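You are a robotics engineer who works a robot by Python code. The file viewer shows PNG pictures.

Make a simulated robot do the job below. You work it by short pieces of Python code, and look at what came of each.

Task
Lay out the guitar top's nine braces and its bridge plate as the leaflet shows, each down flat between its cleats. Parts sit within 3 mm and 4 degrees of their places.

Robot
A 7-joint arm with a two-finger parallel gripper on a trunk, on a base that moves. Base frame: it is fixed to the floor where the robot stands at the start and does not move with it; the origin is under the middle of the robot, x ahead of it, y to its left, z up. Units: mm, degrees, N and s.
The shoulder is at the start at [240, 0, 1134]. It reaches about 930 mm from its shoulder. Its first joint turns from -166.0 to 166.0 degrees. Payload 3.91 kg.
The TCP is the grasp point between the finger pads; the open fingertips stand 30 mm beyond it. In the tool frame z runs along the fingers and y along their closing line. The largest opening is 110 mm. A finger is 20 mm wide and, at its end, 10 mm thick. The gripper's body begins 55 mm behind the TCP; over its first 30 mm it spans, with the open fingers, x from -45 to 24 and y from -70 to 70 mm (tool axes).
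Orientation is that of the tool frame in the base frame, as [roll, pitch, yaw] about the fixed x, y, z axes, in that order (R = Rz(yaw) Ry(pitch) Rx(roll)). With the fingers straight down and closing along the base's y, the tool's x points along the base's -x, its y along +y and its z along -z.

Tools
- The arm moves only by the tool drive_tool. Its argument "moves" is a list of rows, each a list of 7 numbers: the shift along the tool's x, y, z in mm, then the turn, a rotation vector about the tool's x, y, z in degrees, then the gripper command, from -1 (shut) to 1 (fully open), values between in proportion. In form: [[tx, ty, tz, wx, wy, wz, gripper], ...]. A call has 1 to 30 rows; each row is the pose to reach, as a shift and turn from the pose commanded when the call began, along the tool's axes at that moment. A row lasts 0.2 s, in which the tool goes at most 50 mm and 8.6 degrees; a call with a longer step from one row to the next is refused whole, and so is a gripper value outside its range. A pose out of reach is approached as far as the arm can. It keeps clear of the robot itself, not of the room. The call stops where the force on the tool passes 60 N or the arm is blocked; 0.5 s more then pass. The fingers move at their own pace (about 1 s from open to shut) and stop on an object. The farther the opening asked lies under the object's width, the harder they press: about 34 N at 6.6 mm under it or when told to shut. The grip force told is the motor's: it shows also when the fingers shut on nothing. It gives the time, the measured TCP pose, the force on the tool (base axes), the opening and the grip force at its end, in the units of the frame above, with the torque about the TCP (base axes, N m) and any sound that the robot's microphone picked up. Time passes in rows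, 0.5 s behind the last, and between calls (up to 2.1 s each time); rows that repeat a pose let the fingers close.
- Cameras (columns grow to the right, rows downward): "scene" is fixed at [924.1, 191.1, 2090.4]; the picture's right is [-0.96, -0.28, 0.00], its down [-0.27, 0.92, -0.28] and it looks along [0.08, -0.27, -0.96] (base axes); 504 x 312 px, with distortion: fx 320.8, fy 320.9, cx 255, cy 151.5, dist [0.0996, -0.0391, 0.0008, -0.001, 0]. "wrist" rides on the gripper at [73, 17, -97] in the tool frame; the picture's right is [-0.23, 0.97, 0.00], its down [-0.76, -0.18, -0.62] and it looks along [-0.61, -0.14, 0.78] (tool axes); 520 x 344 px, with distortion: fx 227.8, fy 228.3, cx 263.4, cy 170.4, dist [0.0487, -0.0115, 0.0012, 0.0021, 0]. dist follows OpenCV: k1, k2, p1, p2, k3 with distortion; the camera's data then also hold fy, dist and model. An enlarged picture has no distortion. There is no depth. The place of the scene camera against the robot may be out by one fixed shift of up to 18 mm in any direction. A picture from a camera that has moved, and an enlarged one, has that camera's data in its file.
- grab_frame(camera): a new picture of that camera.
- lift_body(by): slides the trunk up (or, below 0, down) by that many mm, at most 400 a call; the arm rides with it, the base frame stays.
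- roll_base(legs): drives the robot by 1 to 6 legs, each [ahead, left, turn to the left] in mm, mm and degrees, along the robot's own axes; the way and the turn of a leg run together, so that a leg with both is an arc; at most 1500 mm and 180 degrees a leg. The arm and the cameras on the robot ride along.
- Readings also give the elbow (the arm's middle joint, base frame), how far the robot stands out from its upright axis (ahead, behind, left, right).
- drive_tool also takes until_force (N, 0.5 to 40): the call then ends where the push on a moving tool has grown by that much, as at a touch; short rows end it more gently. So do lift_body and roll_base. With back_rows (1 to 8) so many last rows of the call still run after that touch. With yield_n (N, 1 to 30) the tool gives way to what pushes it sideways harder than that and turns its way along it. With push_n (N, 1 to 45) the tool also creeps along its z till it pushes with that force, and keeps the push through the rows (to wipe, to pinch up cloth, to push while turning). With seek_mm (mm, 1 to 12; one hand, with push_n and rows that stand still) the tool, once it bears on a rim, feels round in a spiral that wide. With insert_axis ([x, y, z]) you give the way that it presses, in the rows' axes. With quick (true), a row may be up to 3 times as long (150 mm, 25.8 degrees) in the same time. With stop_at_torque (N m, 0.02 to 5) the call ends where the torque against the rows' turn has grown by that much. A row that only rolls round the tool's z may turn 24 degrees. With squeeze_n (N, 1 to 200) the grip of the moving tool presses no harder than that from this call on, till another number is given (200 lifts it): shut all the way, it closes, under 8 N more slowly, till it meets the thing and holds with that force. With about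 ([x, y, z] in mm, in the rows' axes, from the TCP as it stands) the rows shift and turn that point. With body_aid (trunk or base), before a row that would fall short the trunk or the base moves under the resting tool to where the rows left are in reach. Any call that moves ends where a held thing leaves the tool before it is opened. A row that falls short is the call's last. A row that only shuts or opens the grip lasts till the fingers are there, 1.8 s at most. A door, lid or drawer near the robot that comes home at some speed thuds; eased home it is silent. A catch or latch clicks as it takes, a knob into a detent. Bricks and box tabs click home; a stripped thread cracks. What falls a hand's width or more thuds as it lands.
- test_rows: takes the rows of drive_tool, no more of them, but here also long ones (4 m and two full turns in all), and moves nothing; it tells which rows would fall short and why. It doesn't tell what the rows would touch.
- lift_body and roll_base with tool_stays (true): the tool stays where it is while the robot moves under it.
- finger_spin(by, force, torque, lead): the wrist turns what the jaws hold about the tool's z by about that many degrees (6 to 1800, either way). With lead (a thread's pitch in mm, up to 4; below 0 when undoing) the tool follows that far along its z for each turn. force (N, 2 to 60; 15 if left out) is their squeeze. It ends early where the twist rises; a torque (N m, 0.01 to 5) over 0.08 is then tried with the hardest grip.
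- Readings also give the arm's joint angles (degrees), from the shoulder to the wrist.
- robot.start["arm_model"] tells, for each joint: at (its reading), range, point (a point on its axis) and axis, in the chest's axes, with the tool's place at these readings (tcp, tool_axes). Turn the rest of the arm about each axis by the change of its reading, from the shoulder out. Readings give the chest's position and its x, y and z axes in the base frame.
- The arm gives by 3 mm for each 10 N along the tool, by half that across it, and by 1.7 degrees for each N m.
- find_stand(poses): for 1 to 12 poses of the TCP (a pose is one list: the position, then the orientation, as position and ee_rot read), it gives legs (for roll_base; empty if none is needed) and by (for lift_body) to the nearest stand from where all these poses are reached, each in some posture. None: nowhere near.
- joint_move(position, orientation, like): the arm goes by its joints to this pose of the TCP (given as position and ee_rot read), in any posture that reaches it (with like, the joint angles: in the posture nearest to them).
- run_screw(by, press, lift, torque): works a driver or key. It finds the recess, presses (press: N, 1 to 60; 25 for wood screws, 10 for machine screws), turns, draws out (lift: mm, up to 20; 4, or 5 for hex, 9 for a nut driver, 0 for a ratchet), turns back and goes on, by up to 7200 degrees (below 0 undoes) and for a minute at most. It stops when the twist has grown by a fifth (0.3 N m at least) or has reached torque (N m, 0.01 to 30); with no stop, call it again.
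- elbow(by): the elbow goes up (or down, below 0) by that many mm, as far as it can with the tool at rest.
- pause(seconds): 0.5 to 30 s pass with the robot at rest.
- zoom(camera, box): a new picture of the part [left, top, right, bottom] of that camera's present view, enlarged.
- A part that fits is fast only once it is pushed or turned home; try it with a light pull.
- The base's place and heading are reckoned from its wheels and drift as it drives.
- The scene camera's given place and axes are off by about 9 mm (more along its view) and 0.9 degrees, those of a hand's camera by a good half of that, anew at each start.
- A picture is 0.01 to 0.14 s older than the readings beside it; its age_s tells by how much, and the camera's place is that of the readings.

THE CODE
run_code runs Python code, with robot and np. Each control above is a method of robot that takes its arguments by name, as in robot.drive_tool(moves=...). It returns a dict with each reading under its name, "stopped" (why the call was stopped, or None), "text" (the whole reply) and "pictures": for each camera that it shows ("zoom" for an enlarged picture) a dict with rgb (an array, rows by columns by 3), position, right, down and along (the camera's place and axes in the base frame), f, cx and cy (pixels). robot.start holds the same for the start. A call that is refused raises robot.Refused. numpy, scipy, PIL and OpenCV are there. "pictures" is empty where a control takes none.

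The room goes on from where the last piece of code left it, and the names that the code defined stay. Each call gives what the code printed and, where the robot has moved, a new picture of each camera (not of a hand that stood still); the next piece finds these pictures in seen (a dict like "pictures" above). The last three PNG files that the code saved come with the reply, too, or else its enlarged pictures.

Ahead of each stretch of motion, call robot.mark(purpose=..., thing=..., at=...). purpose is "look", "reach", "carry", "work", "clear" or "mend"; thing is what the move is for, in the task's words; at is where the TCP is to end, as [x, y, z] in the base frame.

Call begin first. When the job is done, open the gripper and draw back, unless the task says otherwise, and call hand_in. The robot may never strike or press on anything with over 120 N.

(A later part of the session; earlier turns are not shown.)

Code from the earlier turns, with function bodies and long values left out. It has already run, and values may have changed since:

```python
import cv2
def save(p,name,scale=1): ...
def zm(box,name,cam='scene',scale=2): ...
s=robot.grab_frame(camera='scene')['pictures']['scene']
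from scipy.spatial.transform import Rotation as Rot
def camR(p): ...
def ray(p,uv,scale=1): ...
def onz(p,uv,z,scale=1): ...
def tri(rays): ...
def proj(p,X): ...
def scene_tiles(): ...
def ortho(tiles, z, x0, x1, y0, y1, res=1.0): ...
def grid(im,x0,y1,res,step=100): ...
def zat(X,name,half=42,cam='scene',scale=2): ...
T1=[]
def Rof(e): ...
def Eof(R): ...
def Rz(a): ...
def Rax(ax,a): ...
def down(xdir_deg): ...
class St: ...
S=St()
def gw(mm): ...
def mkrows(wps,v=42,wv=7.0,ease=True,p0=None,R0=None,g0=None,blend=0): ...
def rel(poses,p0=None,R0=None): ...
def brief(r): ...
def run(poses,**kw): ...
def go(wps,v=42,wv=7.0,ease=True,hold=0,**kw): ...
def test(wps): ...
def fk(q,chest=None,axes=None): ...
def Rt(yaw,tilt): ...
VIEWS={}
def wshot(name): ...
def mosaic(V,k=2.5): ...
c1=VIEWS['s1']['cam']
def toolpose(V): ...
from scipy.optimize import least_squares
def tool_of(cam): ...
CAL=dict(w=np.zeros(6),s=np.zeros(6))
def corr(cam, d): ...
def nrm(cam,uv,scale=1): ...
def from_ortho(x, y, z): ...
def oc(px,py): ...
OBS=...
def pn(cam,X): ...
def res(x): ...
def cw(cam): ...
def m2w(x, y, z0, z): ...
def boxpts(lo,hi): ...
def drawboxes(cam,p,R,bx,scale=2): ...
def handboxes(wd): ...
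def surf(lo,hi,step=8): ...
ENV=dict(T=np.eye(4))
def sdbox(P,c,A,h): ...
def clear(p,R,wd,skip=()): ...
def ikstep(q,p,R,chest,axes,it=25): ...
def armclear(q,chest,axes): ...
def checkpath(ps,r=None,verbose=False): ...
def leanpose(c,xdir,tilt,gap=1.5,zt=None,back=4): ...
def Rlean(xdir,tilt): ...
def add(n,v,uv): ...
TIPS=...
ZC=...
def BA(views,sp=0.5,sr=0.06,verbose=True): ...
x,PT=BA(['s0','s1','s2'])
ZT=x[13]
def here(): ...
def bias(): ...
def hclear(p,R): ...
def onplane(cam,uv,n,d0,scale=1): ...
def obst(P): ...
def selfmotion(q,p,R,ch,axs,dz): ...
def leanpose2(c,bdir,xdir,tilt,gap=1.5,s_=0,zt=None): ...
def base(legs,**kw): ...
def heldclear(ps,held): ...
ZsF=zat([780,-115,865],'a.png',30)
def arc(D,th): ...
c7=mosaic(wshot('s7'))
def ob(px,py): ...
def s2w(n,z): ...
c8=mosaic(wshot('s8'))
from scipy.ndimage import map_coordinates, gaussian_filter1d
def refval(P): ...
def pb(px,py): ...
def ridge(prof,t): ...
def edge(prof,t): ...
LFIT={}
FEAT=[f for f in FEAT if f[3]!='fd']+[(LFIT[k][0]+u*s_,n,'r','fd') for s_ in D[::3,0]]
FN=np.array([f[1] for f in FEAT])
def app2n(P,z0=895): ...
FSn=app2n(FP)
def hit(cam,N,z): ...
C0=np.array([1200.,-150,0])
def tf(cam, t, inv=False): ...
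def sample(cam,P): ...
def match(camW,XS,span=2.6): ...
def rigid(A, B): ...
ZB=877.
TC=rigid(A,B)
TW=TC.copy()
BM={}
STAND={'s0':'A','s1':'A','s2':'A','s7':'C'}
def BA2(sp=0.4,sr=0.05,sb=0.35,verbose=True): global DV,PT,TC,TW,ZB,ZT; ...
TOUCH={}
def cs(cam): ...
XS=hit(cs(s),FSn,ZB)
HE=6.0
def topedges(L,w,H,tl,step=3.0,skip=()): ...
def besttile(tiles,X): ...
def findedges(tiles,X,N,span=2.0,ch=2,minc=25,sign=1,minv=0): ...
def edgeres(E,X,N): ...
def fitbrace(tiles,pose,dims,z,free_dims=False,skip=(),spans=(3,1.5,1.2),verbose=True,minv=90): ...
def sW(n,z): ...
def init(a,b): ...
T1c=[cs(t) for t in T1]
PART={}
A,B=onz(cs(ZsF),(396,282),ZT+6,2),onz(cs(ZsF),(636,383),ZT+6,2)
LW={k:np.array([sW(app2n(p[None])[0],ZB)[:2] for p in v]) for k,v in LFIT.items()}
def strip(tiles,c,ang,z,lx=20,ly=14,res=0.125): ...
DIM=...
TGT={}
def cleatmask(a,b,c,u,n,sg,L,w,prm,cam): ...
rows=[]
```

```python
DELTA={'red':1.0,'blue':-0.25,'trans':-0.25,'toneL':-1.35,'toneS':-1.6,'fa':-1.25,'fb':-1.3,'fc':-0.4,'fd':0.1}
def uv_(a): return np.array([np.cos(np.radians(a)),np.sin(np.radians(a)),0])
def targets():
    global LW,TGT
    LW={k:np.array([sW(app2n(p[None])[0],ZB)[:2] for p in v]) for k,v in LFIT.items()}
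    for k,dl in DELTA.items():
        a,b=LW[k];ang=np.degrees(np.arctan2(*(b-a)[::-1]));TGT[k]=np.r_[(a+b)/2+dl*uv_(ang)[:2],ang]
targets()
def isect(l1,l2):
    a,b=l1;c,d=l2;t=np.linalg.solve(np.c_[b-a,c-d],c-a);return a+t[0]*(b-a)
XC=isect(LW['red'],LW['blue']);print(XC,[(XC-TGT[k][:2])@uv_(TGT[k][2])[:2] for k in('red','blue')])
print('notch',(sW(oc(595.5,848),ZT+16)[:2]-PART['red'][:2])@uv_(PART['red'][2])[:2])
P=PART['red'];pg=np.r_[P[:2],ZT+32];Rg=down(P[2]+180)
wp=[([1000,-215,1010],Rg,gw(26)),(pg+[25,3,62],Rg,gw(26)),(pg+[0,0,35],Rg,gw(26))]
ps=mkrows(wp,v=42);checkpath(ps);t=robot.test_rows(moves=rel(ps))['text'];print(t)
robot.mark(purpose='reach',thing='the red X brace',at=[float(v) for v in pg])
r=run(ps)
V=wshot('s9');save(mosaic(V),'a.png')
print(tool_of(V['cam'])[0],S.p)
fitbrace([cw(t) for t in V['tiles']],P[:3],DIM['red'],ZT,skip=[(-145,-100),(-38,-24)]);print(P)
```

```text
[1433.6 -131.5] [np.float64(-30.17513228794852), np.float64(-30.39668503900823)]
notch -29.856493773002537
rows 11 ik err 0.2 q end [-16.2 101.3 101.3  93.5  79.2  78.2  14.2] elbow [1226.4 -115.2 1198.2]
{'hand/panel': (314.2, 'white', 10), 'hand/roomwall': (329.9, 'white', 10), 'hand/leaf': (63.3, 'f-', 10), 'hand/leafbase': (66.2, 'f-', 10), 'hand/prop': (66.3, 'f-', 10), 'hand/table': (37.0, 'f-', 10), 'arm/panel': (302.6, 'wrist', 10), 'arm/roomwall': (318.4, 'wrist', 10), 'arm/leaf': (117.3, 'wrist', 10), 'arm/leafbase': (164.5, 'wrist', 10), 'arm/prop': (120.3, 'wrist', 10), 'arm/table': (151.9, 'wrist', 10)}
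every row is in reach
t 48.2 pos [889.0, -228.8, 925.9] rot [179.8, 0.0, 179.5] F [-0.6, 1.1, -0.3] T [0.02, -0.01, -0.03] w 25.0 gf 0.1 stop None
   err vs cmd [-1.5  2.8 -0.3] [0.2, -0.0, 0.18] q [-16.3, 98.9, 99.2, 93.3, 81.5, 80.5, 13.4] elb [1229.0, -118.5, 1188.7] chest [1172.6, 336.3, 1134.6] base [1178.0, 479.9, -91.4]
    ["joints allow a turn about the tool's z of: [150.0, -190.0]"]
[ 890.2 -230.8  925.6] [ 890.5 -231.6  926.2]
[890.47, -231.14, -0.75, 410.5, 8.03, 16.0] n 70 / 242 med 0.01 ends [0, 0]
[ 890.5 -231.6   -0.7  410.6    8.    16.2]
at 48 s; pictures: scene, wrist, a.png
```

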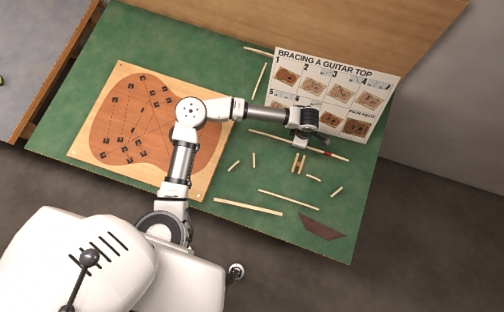

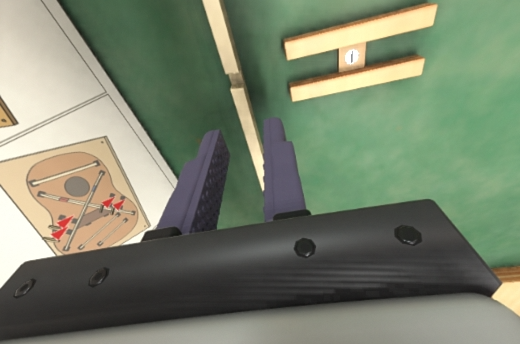

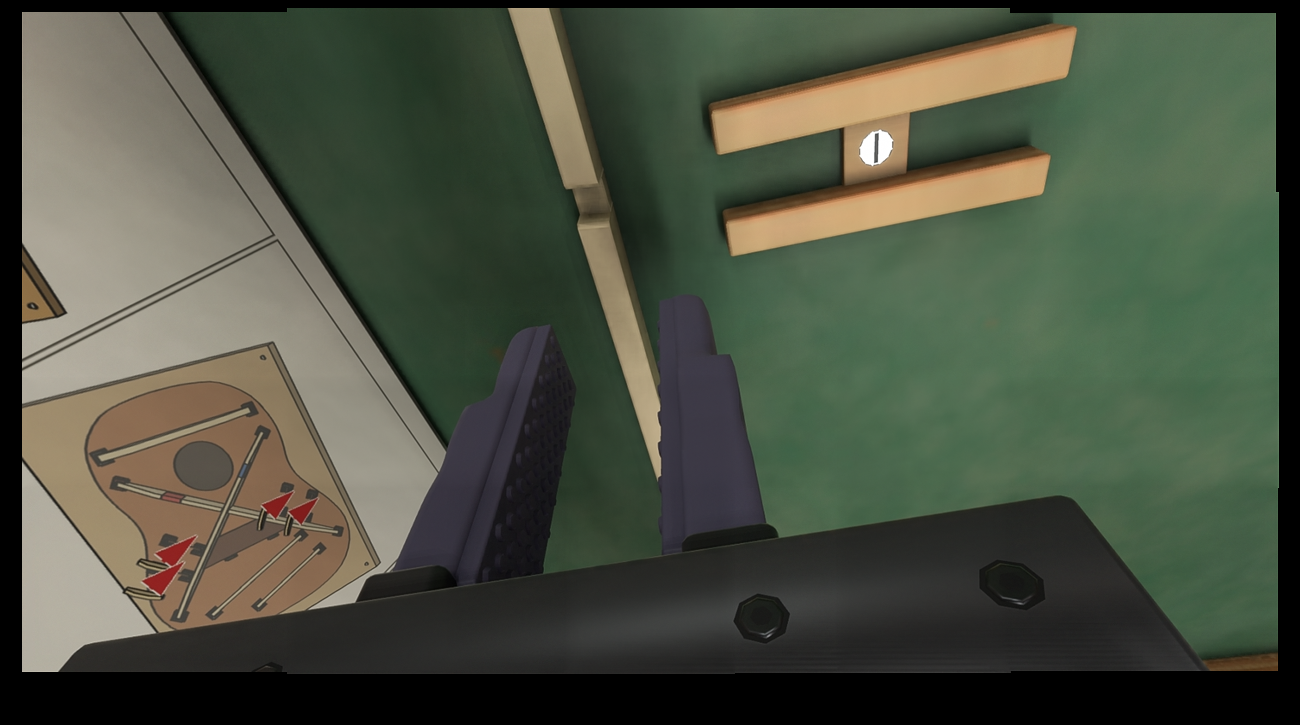

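```python
def goto(p,R,g=None,v=20,wv=6,**kw):
    """short move with the resting offset taken out"""
    ph,Rh=here();pc=p-(ph-S.p);Rc=S.R@Rh.T@R
    return run(mkrows([(pc,Rc,g)],v=v,wv=wv),**kw)
def grip(w_,n=6,under=3.0):
    ws=[];cur=(S.g+1)*55
    while cur-4>w_+2: cur-=4;ws.append(cur)
    return run([(S.p,S.R,gw(v)) for v in ws+[w_-under]*3],squeeze_n=n)
goto(np.r_[890.47,-231.3,ZT+32],down(179.3),gw(18),v=16)
r=grip(8,7)
V=wshot('s10');save(mosaic(V),'a.png');print(tool_of(V['cam'])[0],Eof(tool_of(V['cam'])[1]))
def stiles(pts,half=25):
    out=[]
    for X in pts:
        u,v=proj(cs(s),np.array(X,float))[0]
        out.append(cs(robot.zoom(camera='scene',box=[float(u-half),float(v-half*.62),float(u+half),float(v+half*.62)])['pictures']['zoom']))
    return out
def btiles(pose,L,z):
    n=max(1,int(np.ceil(L/100)));ss=np.linspace(-1,1,n)*max(0,L/2-25) if n>1 else [0]
    return stiles([np.r_[pose[:2],z]+s_*uv_(pose[2]) for s_ in ss])
Tb=btiles(PART['red'],410,ZT+8)
xr=fitbrace(Tb,PART['red'][:3],DIM['red'],ZT,skip=[(-145,-100),(-38,-24)])
fitbrace([cw(t) for t in V['tiles']],xr[:3],DIM['red'],ZT,skip=[(-145,-100),(-38,-24)])
```

```text
t 50.3 pos [889.4, -230.8, 891.2] rot [179.9, 0.1, 179.0] F [-0.3, 0.7, -0.3] T [0.0, 0.02, 0.0] w 22.1 gf 0.0 stop None
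   err vs cmd [-1.3  1.3 -0.7] [0.09, -0.18, -0.1] q [-15.8, 96.3, 101.8, 92.8, 84.0, 78.1, 13.7] elb [1224.4, -117.6, 1168.9] chest [1172.6, 336.3, 1134.6] base [1178.0, 479.9, -91.4]
    ["joints allow a turn about the tool's z of: [150.0, -200.0]"]
t 52.6 pos [889.4, -230.8, 891.0] rot [179.9, 0.1, 179.0] F [0.0, 0.2, -0.4] T [-0.04, -0.02, 0.03] w 7.5 gf 8.9 stop None
   err vs cmd [-1.3  1.3 -0.9] [0.09, -0.18, -0.1] q [-15.8, 96.3, 101.8, 92.8, 84.1, 78.1, 13.7] elb [1226.1, -119.5, 1168.3] chest [1172.6, 336.3, 1134.6] base [1178.0, 479.9, -91.4]
    ['mean force: [0.19, 0.06, 0.11]', "joints allow a turn about the tool's z of: [150.0, -200.0]"]
[ 890.4 -230.4  892.1] [180.    0.1 179. ]
[890.51, -232.35, -0.73, 411.13, 8.07, 15.73] n 208 / 242 med 0.051 ends [4, 4]
[890.53, -230.5, -0.83, 410.5, 8.09, 16.0] n 25 / 242 med 0.01 ends [0, 0]
at 53 s; pictures: scene, wrist, a.png
```

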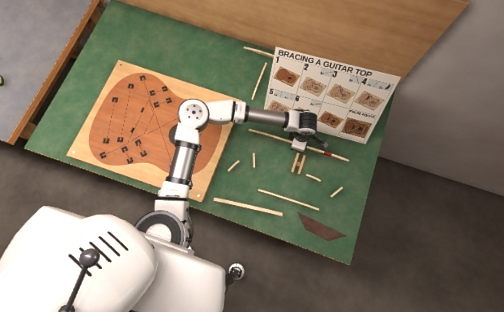

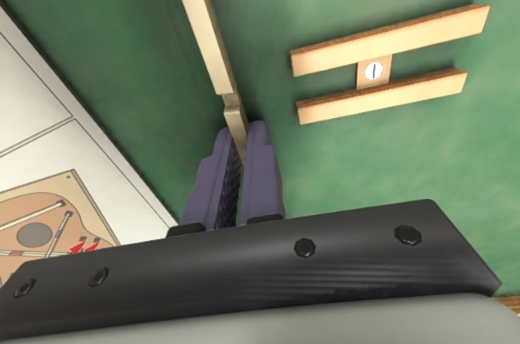

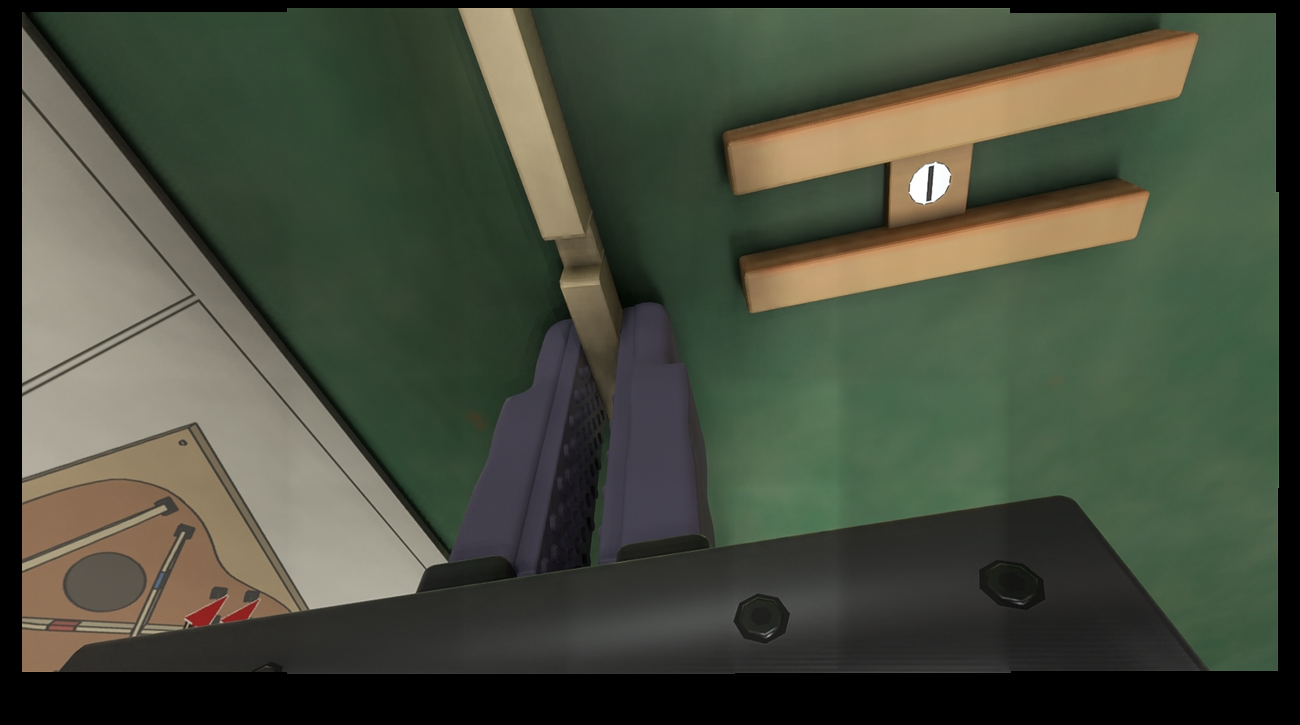

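```python
sc=robot.grab_frame(camera='scene')['pictures']['scene']
for k in('position','right','down','along'):print(k,sc[k].tolist(),s[k].tolist(),T1[5][k].tolist(),ZsF[k].tolist())
def fixs(cam):
    c=dict(cam)
    for k in('position','right','down','along'):c[k]=s[k]
    return c
def cs(cam): return tf(corr(fixs(cam),CAL['s']),TW,inv=True)
Tb=btiles(PART['red'],410,ZT+8)
xr=fitbrace(Tb,PART['red'][:3],DIM['red'],ZT,skip=[(-145,-100),(-38,-24)])
for nm in ('s9','s10'):
    V=VIEWS[nm];print(nm,onz(cw(V['cam']),{'s9':(876,148),'s10':(930,183.5)}[nm],ZT+4.5))
print(PT['screwH'],sW(oc(619,657),ZT+4.5))
Tn=stiles([[876,-160,ZT],[1200,60,ZB]])
a=strip(Tn,[876,-160],0,ZT+4.5);b=strip(T1c,[876,-160],0,ZT+4.5)
print(cv2.phaseCorrelate(a[...,0].astype(float),b[...,0].astype(float)));save(np.hstack([a,b]),'a.png')
```

```text
position [923.9, 191.2, 2090.4] [924.1, 191.1, 2090.4] [924.1, 191.1, 2090.4] [924.1, 191.1, 2090.4]
right [-0.9601, -0.2798, 0.0] [-0.9601, -0.2798, 0.0] [-0.9601, -0.2798, 0.0] [-0.9601, -0.2798, 0.0]
down [-0.2688, 0.9222, -0.2782] [-0.2688, 0.9222, -0.2782] [-0.2688, 0.9222, -0.2782] [-0.2688, 0.9222, -0.2782]
along [0.0778, -0.2671, -0.9605] [0.0778, -0.2671, -0.9605] [0.0778, -0.2671, -0.9605] [0.0778, -0.2671, -0.9605]
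[890.71, -232.37, -0.73, 411.13, 8.06, 15.99] n 208 / 242 med 0.057 ends [4, 4]
s9 [ 868.3 -158.6  863.7]
s10 [ 868.4 -157.2  863.7]
[ 867.6 -158.2  863.9] [ 867.4 -158.   863.7]
((-0.6187018689999206, -0.04879434447593667), 0.2640281717601428)
at 53 s; pictures: a.png
```

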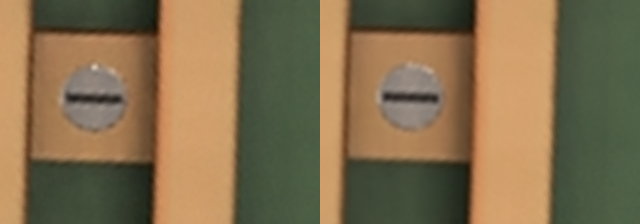

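```python
c10=VIEWS['s10']['cam'];pt,Rt_=tool_of(c10)
nA=(onz(cw(c10),(543,239),ZT+16)+onz(cw(c10),(585,235),ZT+16))/2;nB=(onz(cw(c10),(561,286),ZT+16)+onz(cw(c10),(600,282),ZT+16))/2
print(Rt_.T@(nA-pt),Rt_.T@(nB-pt))
def bracepts(k):
    L,w_,H,tl=DIM[k];return surf((-L/2,-w_/2,0),(L/2,w_/2,H),8)
def heldpts(k,s0=0,gap=2):
    # part in the tool frame (tool x along the part, grasp s0 from its centre)
    P=bracepts(k);return np.c_[P[:,0]+s0,P[:,1],30+gap-P[:,2]]
T=TGT['red'];Rp=down(T[2]+180-0.15);ph=np.r_[T[:2],ZB+32+11]
p0_=S.p.copy()
wp=[(p0_+[0,0,25],None,None),(p0_+[60,25,62],down(181),None),([1150,-165,965],down(197),None),(ph+[-70,-8,40],down(223),None),(ph+[-12,0,20],Rp,None),(ph,Rp,None)]
ps=mkrows(wp,v=38);checkpath(ps);heldclear(ps,heldpts('red'));t=robot.test_rows(moves=rel(ps))['text'];print(t)
```

```text
[33.4 -0.1 16.7] [23.5 -0.  16.8]
rows 19 ik err 0.2 q end [-97.3 101.4  98.9 114.8  83.1  77.3  25.6] elbow [1525.6  237.2 1200.6]
{'hand/panel': (313.8, 'white', 0), 'hand/roomwall': (329.5, 'white', 0), 'hand/leaf': (64.5, 'rail', 0), 'hand/leafbase': (69.0, 'f-', 0), 'hand/prop': (66.6, 'f-', 0), 'hand/table': (20.6, 'f-', 0), 'arm/panel': (301.9, 'wrist', 0), 'arm/roomwall': (317.7, 'wrist', 0), 'arm/leaf': (108.4, 'wrist', 0), 'arm/leafbase': (149.2, 'wrist', 0), 'arm/prop': (111.4, 'wrist', 0), 'arm/table': (135.6, 'wrist', 0)}
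held {'panel': (358.2, 15), 'roomwall': (374.0, 16), 'leaf': (67.6, 0), 'leafbase': (70.8, 0), 'prop': (70.4, 0), 'table': (18.3, 0)}
every row is in reach
at 53 s; pictures: scene, wrist
```

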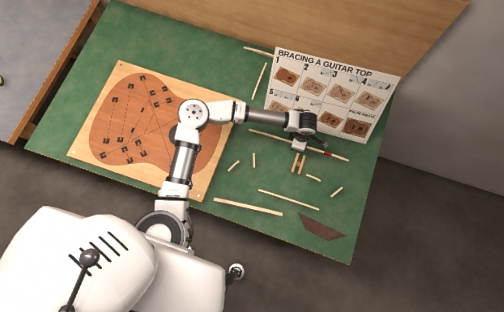

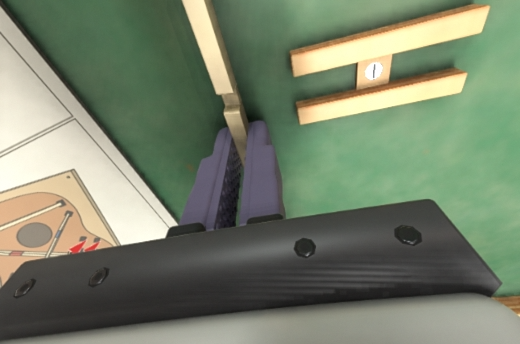

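```python
ph=ph+1.2*Rp[:,0]
wp=[(p0_+[0,0,25],None,None),(p0_+[60,25,62],down(181),None),([1150,-165,965],down(197),None),(ph+[-70,-8,40],down(223),None),(ph+[-12,0,20],Rp,None),(ph,Rp,None)]
ps=mkrows(wp,v=38)
robot.mark(purpose='carry',thing='the red X brace',at=[float(ph[0]),float(ph[1]),float(ZB+32)])
r=run(ps)
V=wshot('s11');save(mosaic(V),'a.png');print(tool_of(V['cam'])[0],Eof(tool_of(V['cam'])[1]),S.p)
Tb=btiles(T,410,ZB+12)
def endviews(tiles,T,L,z,name='b.png'):
    ims=[strip(tiles,np.r_[T[:2],0]+sg*(L/2-8)*uv_(T[2]),T[2],z,30,20,0.125) for sg in (-1,1)];save(np.hstack(ims),name)
endviews(Tb,T,410.5,ZB+17)
```

```text
t 56.9 pos [1451.6, -110.0, 919.8] rot [179.8, 0.3, -132.9] F [-0.2, -0.2, -0.8] T [-0.01, 0.02, -0.01] w 7.5 gf 8.7 stop None
   err vs cmd [-1.7  0.3 -0.6] [0.36, -0.06, 0.03] q [-96.9, 101.1, 98.7, 114.9, 83.4, 77.9, 24.9] elb [1528.7, 237.1, 1200.9] chest [1172.6, 336.3, 1134.6] base [1178.0, 479.9, -91.4]
    ["joints allow a turn about the tool's z of: [140.0, -200.0]"]
[1453.6 -109.2  920.9] [ 179.8    0.3 -132.8] [1453.3 -110.3  920.4]
at 57 s; pictures: scene, wrist, a.png, b.png
```

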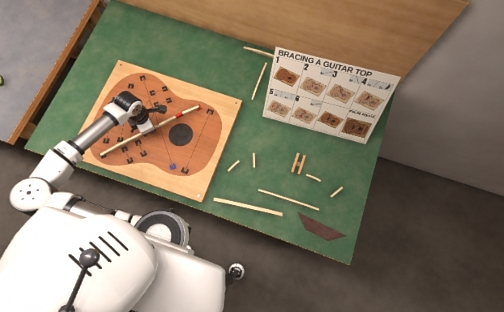

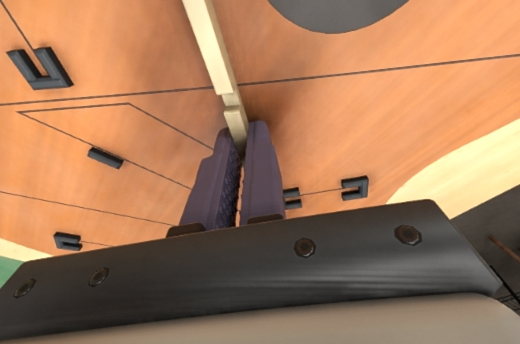

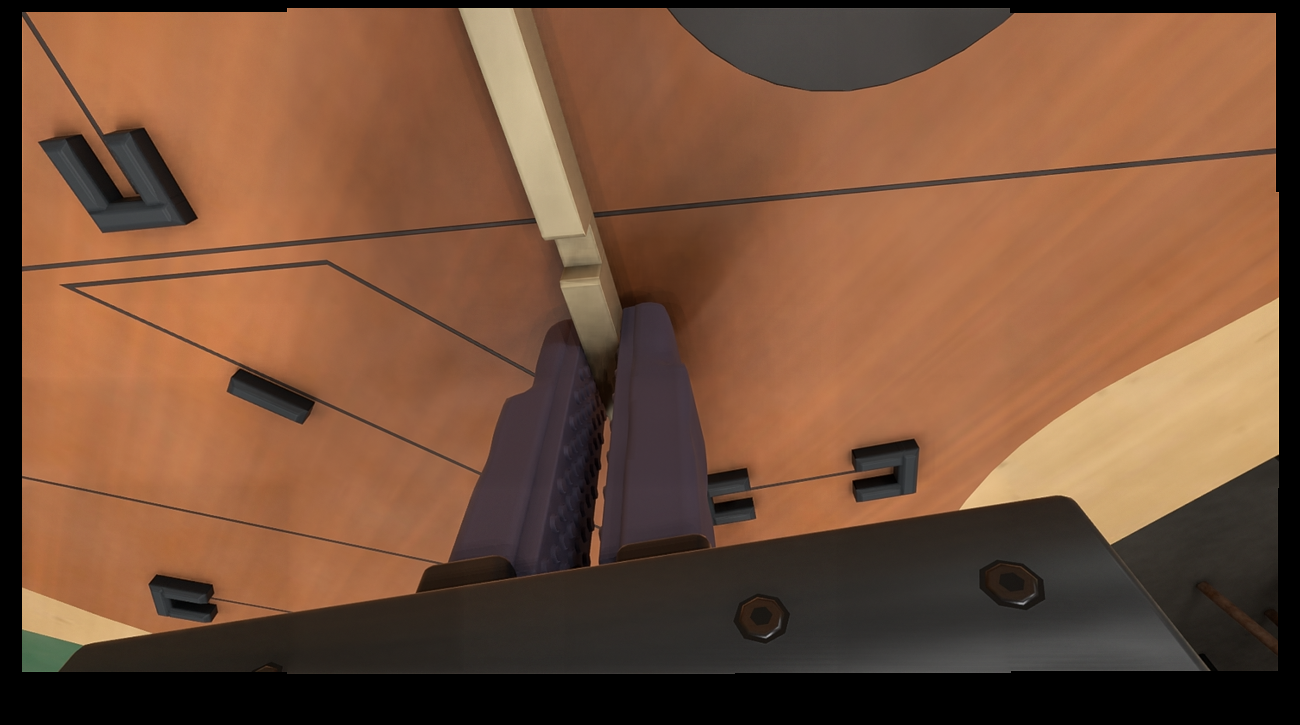

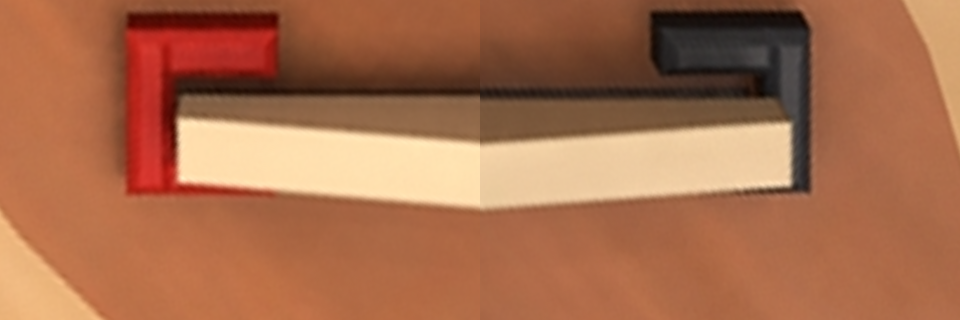

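```python
def localize(V,verbose=True,excl=()):
    XS=hit(cs(s),FSn,ZB);c=V['cam'];d=np.zeros(6)
    for sp in (3.0,2.2):
        I,U=match(cw(corr(c,d)),XS,sp)
        keep=np.array([FEAT[i][3] not in excl for i in I]);I,U=I[keep],U[keep]
        f=lambda d:((hit(cw(corr(c,d)),U,ZB)-XS[I])[:,:2]*FN[I]).sum(1)
        sol=least_squares(lambda d:np.r_[f(d)/0.15,d[:3]/1.0,d[3:]/0.12],d,loss='cauchy');d=sol.x
    rr=f(d);V['d']=d;ok=np.abs(rr)<0.3;V['bm']=(I[ok],U[ok])
    p,R=tool_of(corr(c,d));V['tool']=(p,R)
    if verbose:print('loc n',ok.sum(),'/',len(I),'med',np.median(np.abs(rr)).round(3),'d',np.round(d,2).tolist(),'tool',np.round(p,2).tolist(),np.round(Eof(R),2).tolist(),'minus cmd',np.round(p-S.p,2).tolist(),np.round(np.degrees(Rot.from_matrix(R@S.R.T).as_rotvec()),2).tolist())
    return [cw(corr(t,d)) for t in V['tiles']]
def fitheld(groups,pose,dims,z,skip=(),sz=1.5,spitch=0.4,pitch=0,spans=(3,1.5,1.2),minv=90):
    P0,N0=topedges(*dims,step=3.0 if dims[0]>100 else 1.5,skip=skip);x0=np.r_[pose[:3],z,pitch];x=x0.copy()
    def model(x):
        R=Rz(x[2])@Rax([0,1,0],-x[4]);return P0@R.T+[x[0],x[1],x[3]],N0@R.T
    for sp in spans:
        Es=[findedges(g,*model(x),span=sp,minv=minv) for g in groups];E=sum(Es,[])
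        sol=least_squares(lambda y:np.r_[edgeres(E,*model(y))/0.15,(y-x0)/[10,10,5,sz,spitch]],x,loss='cauchy');x=sol.x
    info=[]
    for E in Es:
        if not E: info.append(None);continue
        rr=edgeres(E,*model(x));info.append((len(E),int((np.abs(rr)<.3).sum()),float(np.median(np.abs(rr)).round(2)),[sum(1 for e,r_ in zip(E,rr) if N0[e[0],0]==sg and abs(r_)<.5) for sg in (-1,1)]))
    print('part',np.round(x,2).tolist(),info)
    return x
def offs(x,T,L):
    u=uv_(T[2])[:2];n=np.array([-u[1],u[0]]);d=x[:2]-T[:2];a=(x[2]-T[2]+90)%180-90
    print('  along %.2f lateral %.2f yaw %.2f (ends %.2f %.2f) height %.2f'%(d@u,d@n,a,d@n-np.radians(a)*L/2,d@n+np.radians(a)*L/2,x[3]-ZB),'pitch ends +-%.2f'%(np.radians(x[4])*L/2) if len(x)>4 else '')
    return d,a
SKIP={'red':[(-145,-100),(-38,-22)],'blue':[(-145,-100)]}
Tw=localize(V,excl=('red',))
x=fitheld([Tw,Tb],T,DIM['red'],ZB+11,SKIP['red']);offs(x,T,410)
x1=fitheld([Tb],T,DIM['red'],ZB+11,SKIP['red'],sz=0.05,spitch=0.01);offs(x1,T,410)
x2=fitheld([Tw],T,DIM['red'],ZB+11,SKIP['red'],sz=0.05,spitch=0.01);offs(x2,T,410)
```

```text
loc n 176 / 176 med 0.027 d [-0.01, -1.47, 0.05, 0.02, -0.11, -0.03] tool [1452.82, -110.06, 919.89] [179.89, 0.3, -132.88] minus cmd [-0.45, 0.2, -0.5] [0.3, -0.13, 0.05]
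part [1453.43, -108.77, 47.68, 888.21, 1.02] [(25, 25, 0.04, [0, 0]), (203, 201, 0.1, [4, 4])]
  along 0.00 lateral 0.90 yaw 0.46 (ends -0.74 2.54) height 10.82 pitch ends +-3.65
part [1453.46, -108.6, 47.17, 888.4, 0.0] [(204, 199, 0.1, [4, 0])]
  along 0.14 lateral 0.99 yaw -0.05 (ends 1.16 0.81) height 11.01 pitch ends +-0.00
part [1453.57, -108.9, 47.19, 888.39, -0.0] [(25, 25, 0.01, [0, 0])]
  along 0.00 lateral 0.71 yaw -0.03 (ends 0.80 0.62) height 11.00 pitch ends +--0.00
at 57 s; pictures: none, as the robot has not moved
```

```python
def lower(dxy,dyaw,h,pivot=None,extra=1.0,force=3.0,first=2.0):
    """correct by dxy, dyaw (about pivot) while sinking `first` mm, then sink to the surface"""
    p=S.p.copy();R=Rz(dyaw)@S.R
    if pivot is not None: c=np.r_[pivot[:2],p[2]];p=c+Rz(dyaw)@(p-c)
    p=p+np.r_[dxy,0]
    ps=[(p-[0,0,first*0.5],R,S.g),(p-[0,0,first],R,S.g)]
    n=max(2,int(np.ceil((h+extra-first)/2.0)))
    ps+=[(p-[0,0,first+(h+extra-first)*(i+1)/n],R,S.g) for i in range(n)]
    return run(ps,until_force=force)
n_=np.array([-np.sin(np.radians(T[2])),np.cos(np.radians(T[2]))])
r=lower(-0.85*n_,0.04,10.6)
V=wshot('s12');save(mosaic(V),'a.png');Tw=localize(V,excl=('red',))
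Tb=btiles(T,410,ZB+8)
x1=fitheld([Tb],T,DIM['red'],ZB,SKIP['red'],sz=0.05,spitch=0.01);offs(x1,T,410)
x2=fitheld([Tw],T,DIM['red'],ZB,SKIP['red'],sz=0.05,spitch=0.01);offs(x2,T,410)
endviews(Tb,T,410.5,ZB+6)
```

```text
t 58.5 pos [1452.1, -110.6, 915.9] rot [179.8, 0.3, -132.9] F [0.5, -0.2, -0.6] T [-0.01, -0.02, -0.04] w 7.5 gf 8.6 stop stopped in row 6: the force on the tool changed by as much as was asked; the commanded pose now lies on the row's line, as far along as the tool got
   err vs cmd [0. 0. 0.] [0.0, 0.0, 0.0] q [-96.7, 100.8, 99.2, 114.7, 83.8, 77.6, 25.0] elb [1531.0, 235.1, 1194.1] chest [1172.6, 336.3, 1134.6] base [1178.0, 479.9, -91.4]
    ["joints allow a turn about the tool's z of: [140.0, -200.0]", "stopped in row 6: the force on the tool changed by as much as was asked; the commanded pose now lies on the row's line, as far along as the tool got"]
loc n 164 / 164 med 0.021 d [-0.76, -1.43, -0.01, 0.05, -0.11, -0.12] tool [1453.88, -110.71, 915.53] [179.93, 0.27, -132.91] minus cmd [1.78, -0.11, -0.37] [-0.11, -0.07, -0.01]
part [1453.08, -108.43, 48.37, 877.39, -0.0] [(51, 25, 0.32, [4, 0])]
  along 0.01 lateral 1.39 yaw 1.15 (ends -2.73 5.50) height 0.00 pitch ends +--0.00
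part [1455.84, -111.04, 46.46, 877.4, -0.0] [(29, 17, 0.24, [0, 0])]
  along -0.03 lateral -2.41 yaw -0.76 (ends 0.29 -5.12) height 0.01 pitch ends +--0.00
at 58 s; pictures: scene, wrist, a.png, b.png
```

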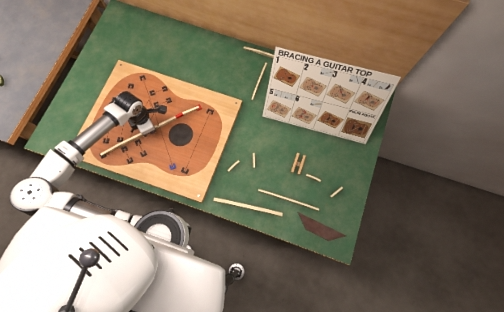

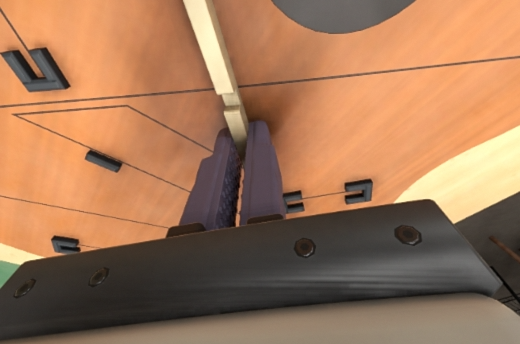

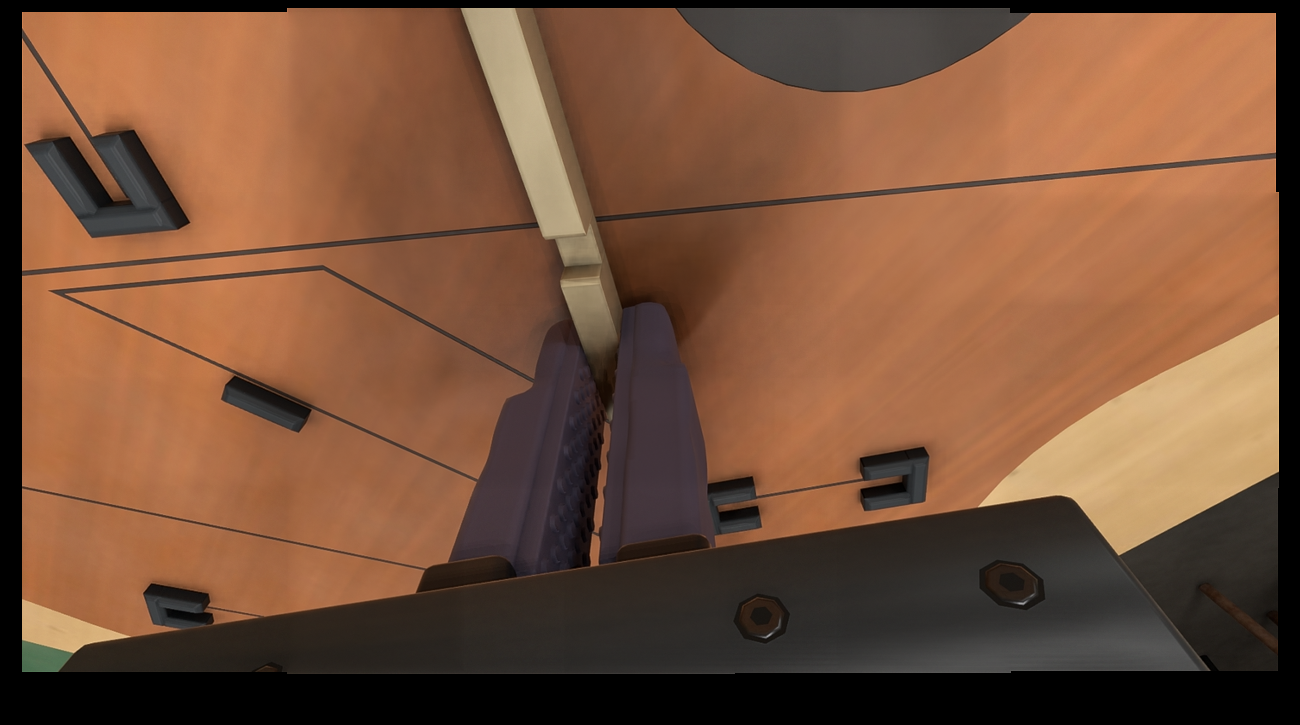

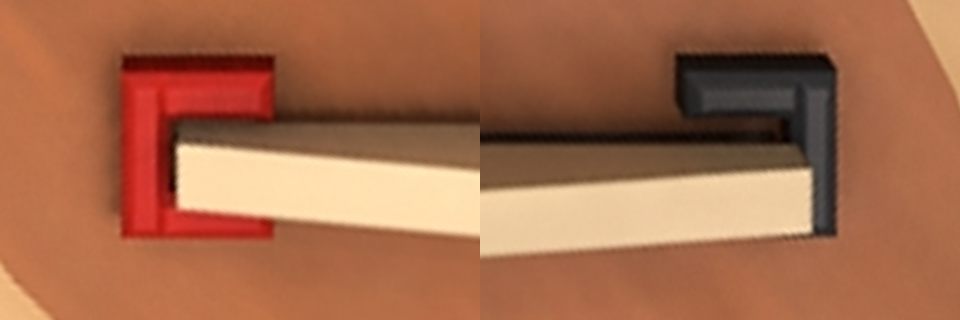

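```python
S.p,S.R=V['tool'][0].copy(),V['tool'][1].copy()
def lower(dxy,dyaw,h,pivot=None,extra=0.7,first=1.5,step=2.2):
    p=S.p.copy();R=Rz(dyaw)@S.R
    if pivot is not None: c=np.r_[pivot[:2],p[2]];p=c+Rz(dyaw)@(p-c)
    p=p+np.r_[dxy,0]
    ps=[(p-[0,0,first*0.4],R,S.g),(p-[0,0,first],R,S.g)]
    n=max(2,int(np.ceil((h+extra-first)/step)))
    ps+=[(p-[0,0,first+(h+extra-first)*(i+1)/n],R,S.g) for i in range(n)]
    return run(ps+[ps[-1]])
r=lower(0.35*n_-0.2*uv_(T[2])[:2],0.07,6.3,first=1.0,step=1.6)
V=wshot('s13');save(mosaic(V),'a.png');Tw=localize(V,excl=('red',))
Tb=btiles(T,410,ZB+8)
x1=fitheld([Tb],T,DIM['red'],ZB,SKIP['red'],sz=0.05,spitch=0.01);offs(x1,T,410)
x2=fitheld([Tw],T,DIM['red'],ZB,SKIP['red'],sz=0.05,spitch=0.01);offs(x2,T,410)
endviews(Tb,T,410.5,ZB+6)
```

```text
t 60.3 pos [1452.4, -109.5, 910.0] rot [180.0, 0.2, -133.0] F [-0.4, 0.4, 6.0] T [-0.03, -0.01, -0.01] w 7.8 gf 6.8 stop None
   err vs cmd [-1.1  1.1  1.5] [-0.1, -0.01, -0.16] q [-96.7, 100.4, 99.8, 114.7, 84.5, 77.1, 25.0] elb [1527.9, 233.5, 1195.5] chest [1172.5, 336.6, 1134.7] base [1178.0, 479.9, -91.4]
    ["joints allow a turn about the tool's z of: [140.0, -190.0]"]
loc n 154 / 156 med 0.017 d [-0.53, -1.21, 0.55, -0.02, -0.08, -0.03] tool [1454.11, -110.65, 910.18] [-179.91, 0.19, -132.95] minus cmd [0.63, -0.04, 1.65] [-0.17, -0.07, -0.11]
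part [1456.57, -110.91, 46.56, 877.39, -0.0] [(199, 192, 0.1, [4, 0])]
  along 0.56 lateral -2.86 yaw -0.66 (ends -0.50 -5.21) height 0.00 pitch ends +--0.00
part [1455.29, -110.49, 47.0, 877.4, -0.0] [(29, 26, 0.16, [0, 0])]
  along -0.00 lateral -1.63 yaw -0.22 (ends -0.85 -2.41) height 0.01 pitch ends +--0.00
at 60 s; pictures: scene, wrist, a.png, b.png
```

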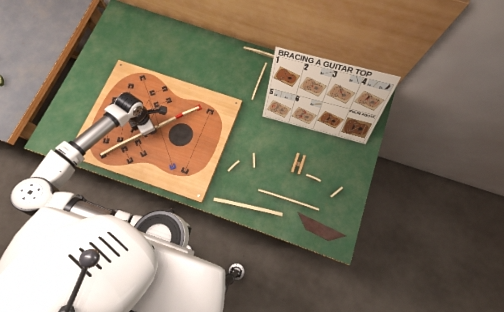

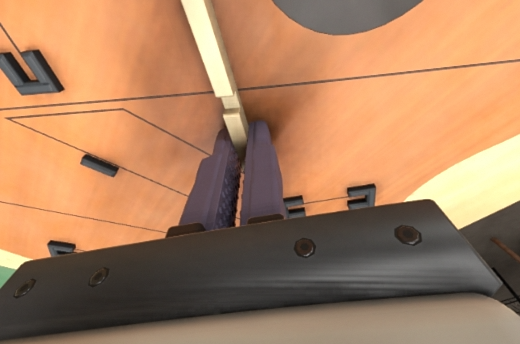

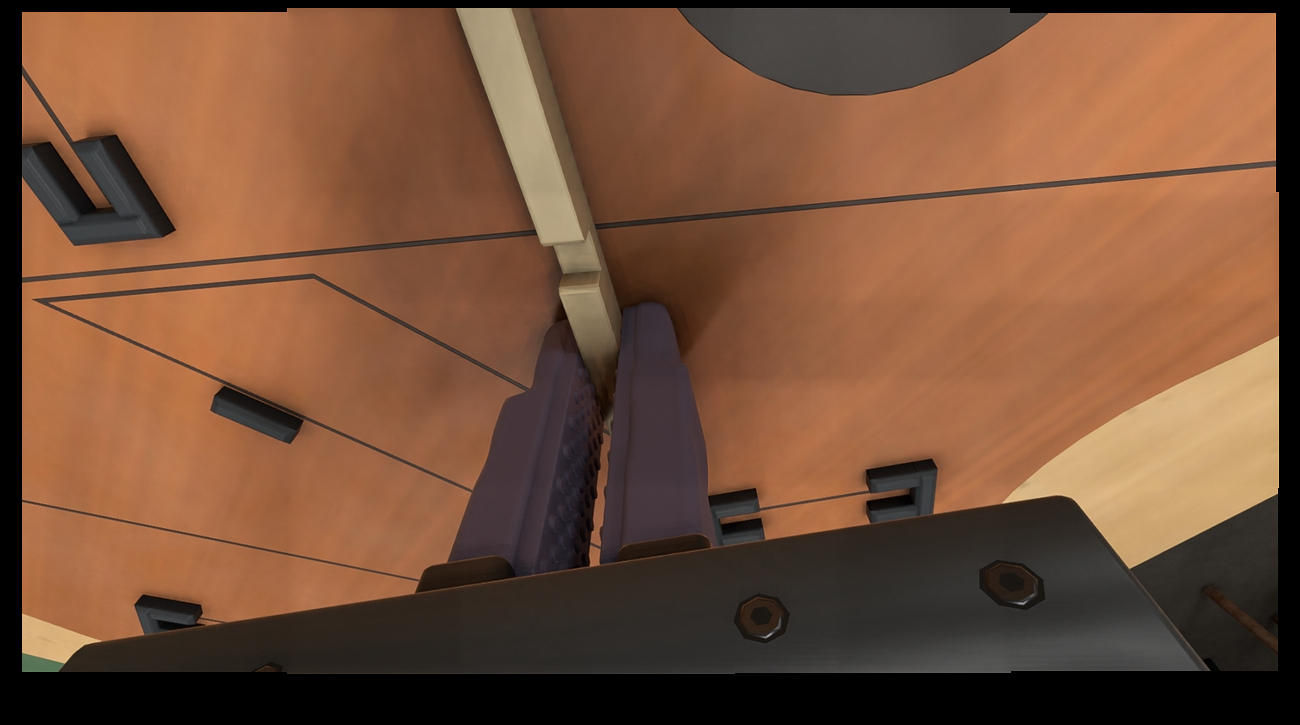

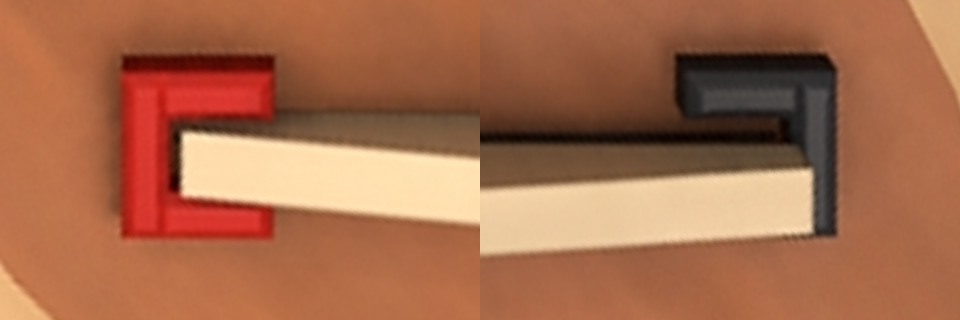

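```python
e=np.r_[T[:2],ZB]+200*uv_(T[2])
Zx=zat(e,'a.png',14)
Zy=zat(np.r_[T[:2],ZB]+110*uv_(T[2]),'b.png',36)
Zw=zm([215,110,285,215],'c.png','wrist')
```

```text
at 60 s; pictures: a.png, b.png, c.png
```

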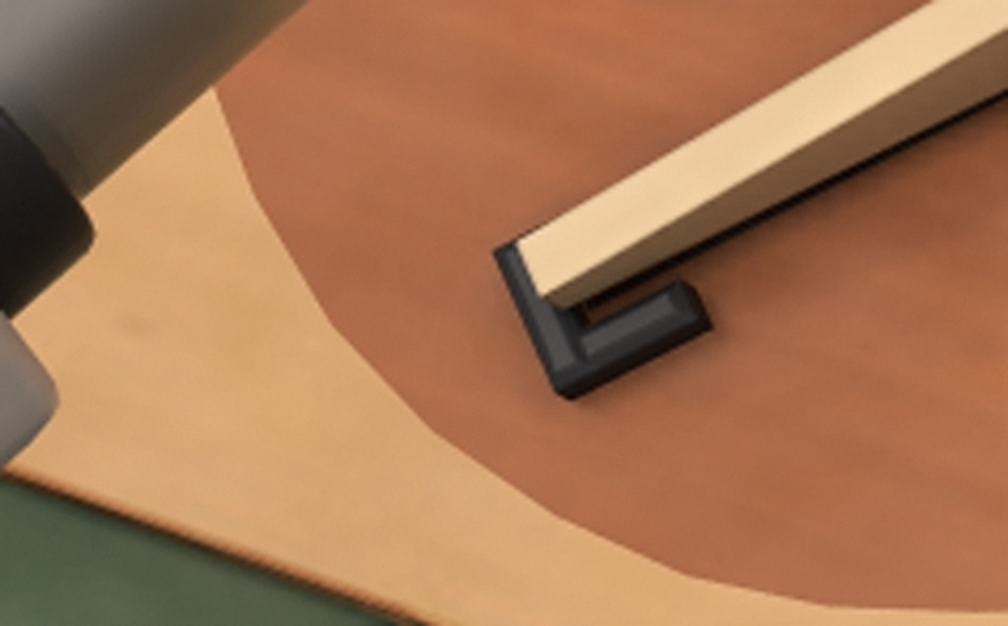

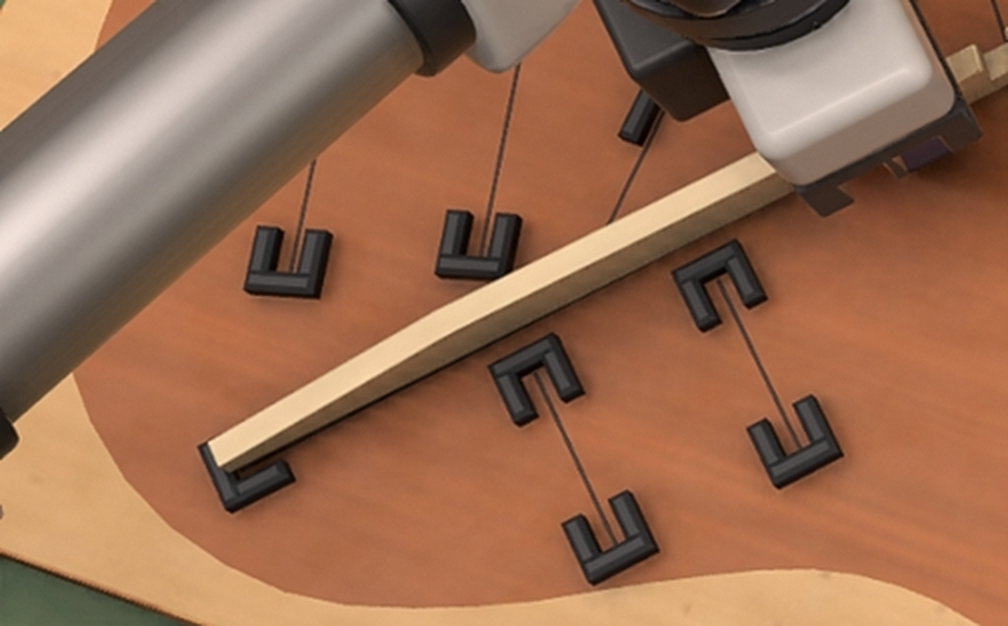

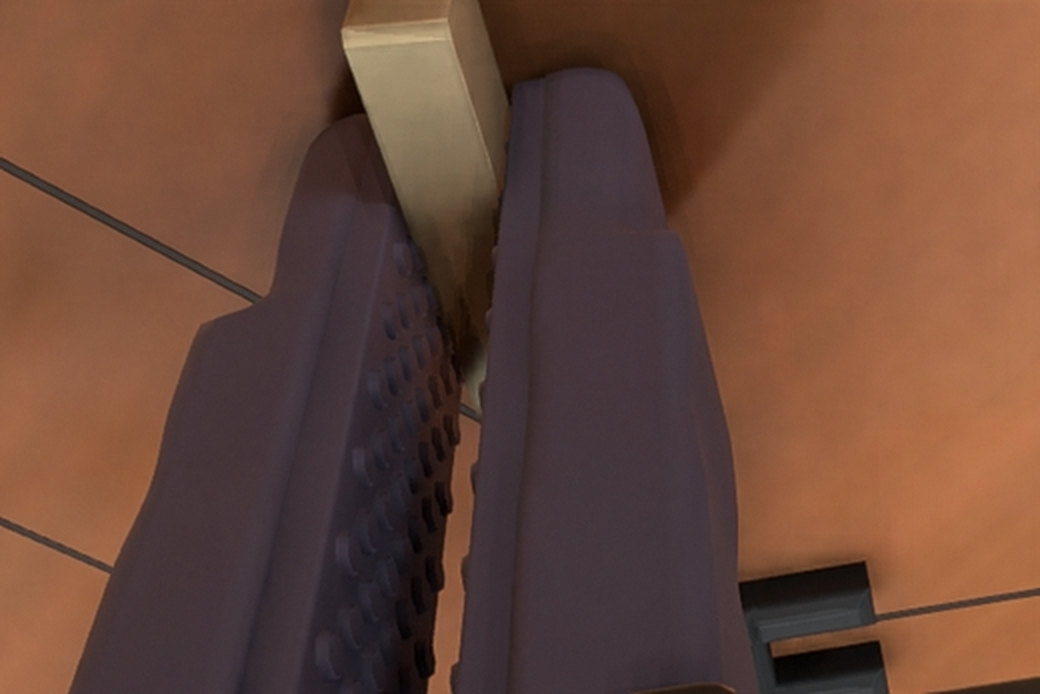

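```python
Tfc=TGT['fc'];e=np.r_[Tfc[:2],0]+26*uv_(Tfc[2])
Tw11=[cw(corr(t,VIEWS['s11']['d'])) for t in VIEWS['s11']['tiles']]
rows=[]
for tl in (T1c,Tw11):
    rows.append(np.hstack([np.clip(255*(strip(tl,e,Tfc[2],ZB+h,20,18,0.125)/255.)**0.55,0,255).astype(np.uint8) for h in (0,4,6,8)]))
save(np.vstack(rows),'a.png')
def inhand(V,z0=16.0,w_=8,xs=np.arange(36,70,2.),both=False):
    c=V['cam'];pt,Rt_=tool_of(c);tl=[cw(t) for t in V['tiles']]
    X=np.array([(x,sg*w_/2,z0) for x in xs for sg in(-1,1)]);N=np.array([(0,sg,0) for x in xs for sg in(-1,1)],float)
    E=findedges(tl,X@Rt_.T+pt,N@Rt_.T,span=1.5,minv=90);out={}
    for i,o,d in E:
        o=Rt_.T@(o-pt);d=Rt_.T@d;q=o+d*(z0-o[2])/d[2];out.setdefault(int(N[i,1]),[]).append(q[:2])
    f={k:np.polyfit(*np.array(v).T,1) for k,v in out.items()}
    print({k:(round(np.degrees(v[0]),3),round(np.polyval(v,53),3),len(out[k])) for k,v in f.items()},'width',round(np.polyval(f[1]-f[-1],53),3))
for nm in ('s10','s11','s12','s13'): inhand(VIEWS[nm])
```

```text
{-1: (np.float64(-0.11), np.float64(-4.117), 17), 1: (np.float64(-0.08), np.float64(3.909), 17)} width 8.027
{-1: (np.float64(-0.09), np.float64(-4.089), 17), 1: (np.float64(-0.064), np.float64(3.983), 17)} width 8.071
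{-1: (np.float64(0.176), np.float64(-3.831), 17), 1: (np.float64(0.137), np.float64(4.209), 17)} width 8.04
{-1: (np.float64(0.324), np.float64(-4.639), 17), 1: (np.float64(0.294), np.float64(3.625), 17)} width 8.263
at 60 s; pictures: a.png
```

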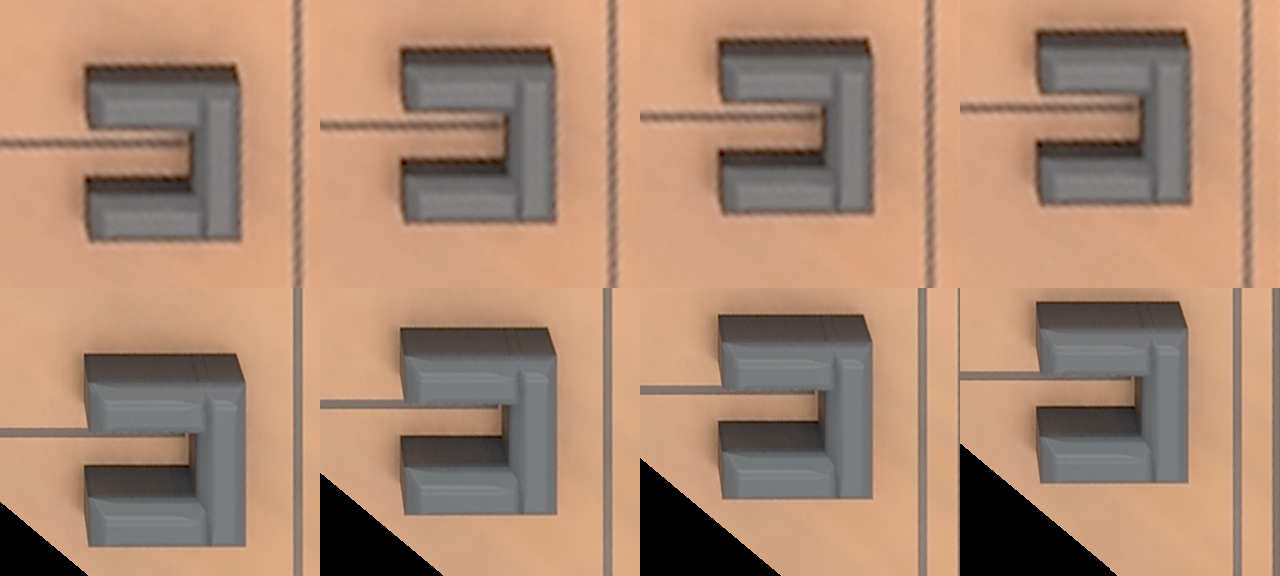

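```python
DIM['red']=DIM['blue']=(411.3,8,16,65)
u_=uv_(T[2]);n3=np.r_[n_,0]
p1_=S.p+[0,0,2.4];p2_=p1_-0.9*u_+0.6*n3;R2=Rz(0.08)@S.R
run([(p1_,S.R,S.g),(p2_,R2,S.g),(p2_,R2,S.g)])
V=wshot('s14');mosaic(V);Tw=localize(V,excl=('red',));inhand(V)
Tb=btiles(T,410,ZB+8)
def endviews(tiles,T,L,z,name='b.png',w_=8):
    ims=[]
    for sg in (-1,1):
        im=strip(tiles,np.r_[T[:2],0]+sg*(L/2-8)*uv_(T[2]),T[2],z,22,15,0.0625);im=np.clip(255*(im/255.)**0.7,0,255).astype(np.uint8)
        for yy in (-w_/2,w_/2): cv2.drawMarker(im,(int(352+sg*128),int(240-yy*16)),(0,255,0),cv2.MARKER_CROSS,11)
        ims.append(im)
    save(np.hstack(ims),name)
endviews(Tb,T,411.3,ZB+6)
```

```text
t 61.0 pos [1451.9, -110.1, 910.9] rot [179.9, 0.2, -132.8] F [-0.6, 0.0, -0.3] T [-0.01, -0.01, 0.02] w 7.6 gf 5.7 stop None
   err vs cmd [-0.5  0.8 -0. ] [-0.03, 0.07, -0.04] q [-96.7, 100.4, 99.8, 115.0, 84.5, 77.1, 24.7] elb [1529.4, 235.1, 1195.8] chest [1172.6, 336.3, 1134.6] base [1178.0, 479.9, -91.4]
    ["joints allow a turn about the tool's z of: [140.0, -190.0]"]
loc n 156 / 156 med 0.018 d [-1.41, -0.31, -0.18, 0.18, -0.17, -0.05] tool [1452.67, -110.18, 909.98] [-179.99, 0.19, -132.89] minus cmd [0.24, 0.69, -0.94] [-0.12, -0.01, -0.12]
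{-1: (np.float64(0.191), np.float64(-4.806), 17), 1: (np.float64(0.139), np.float64(3.474), 17)} width 8.28
at 61 s; pictures: scene, wrist, b.png
```

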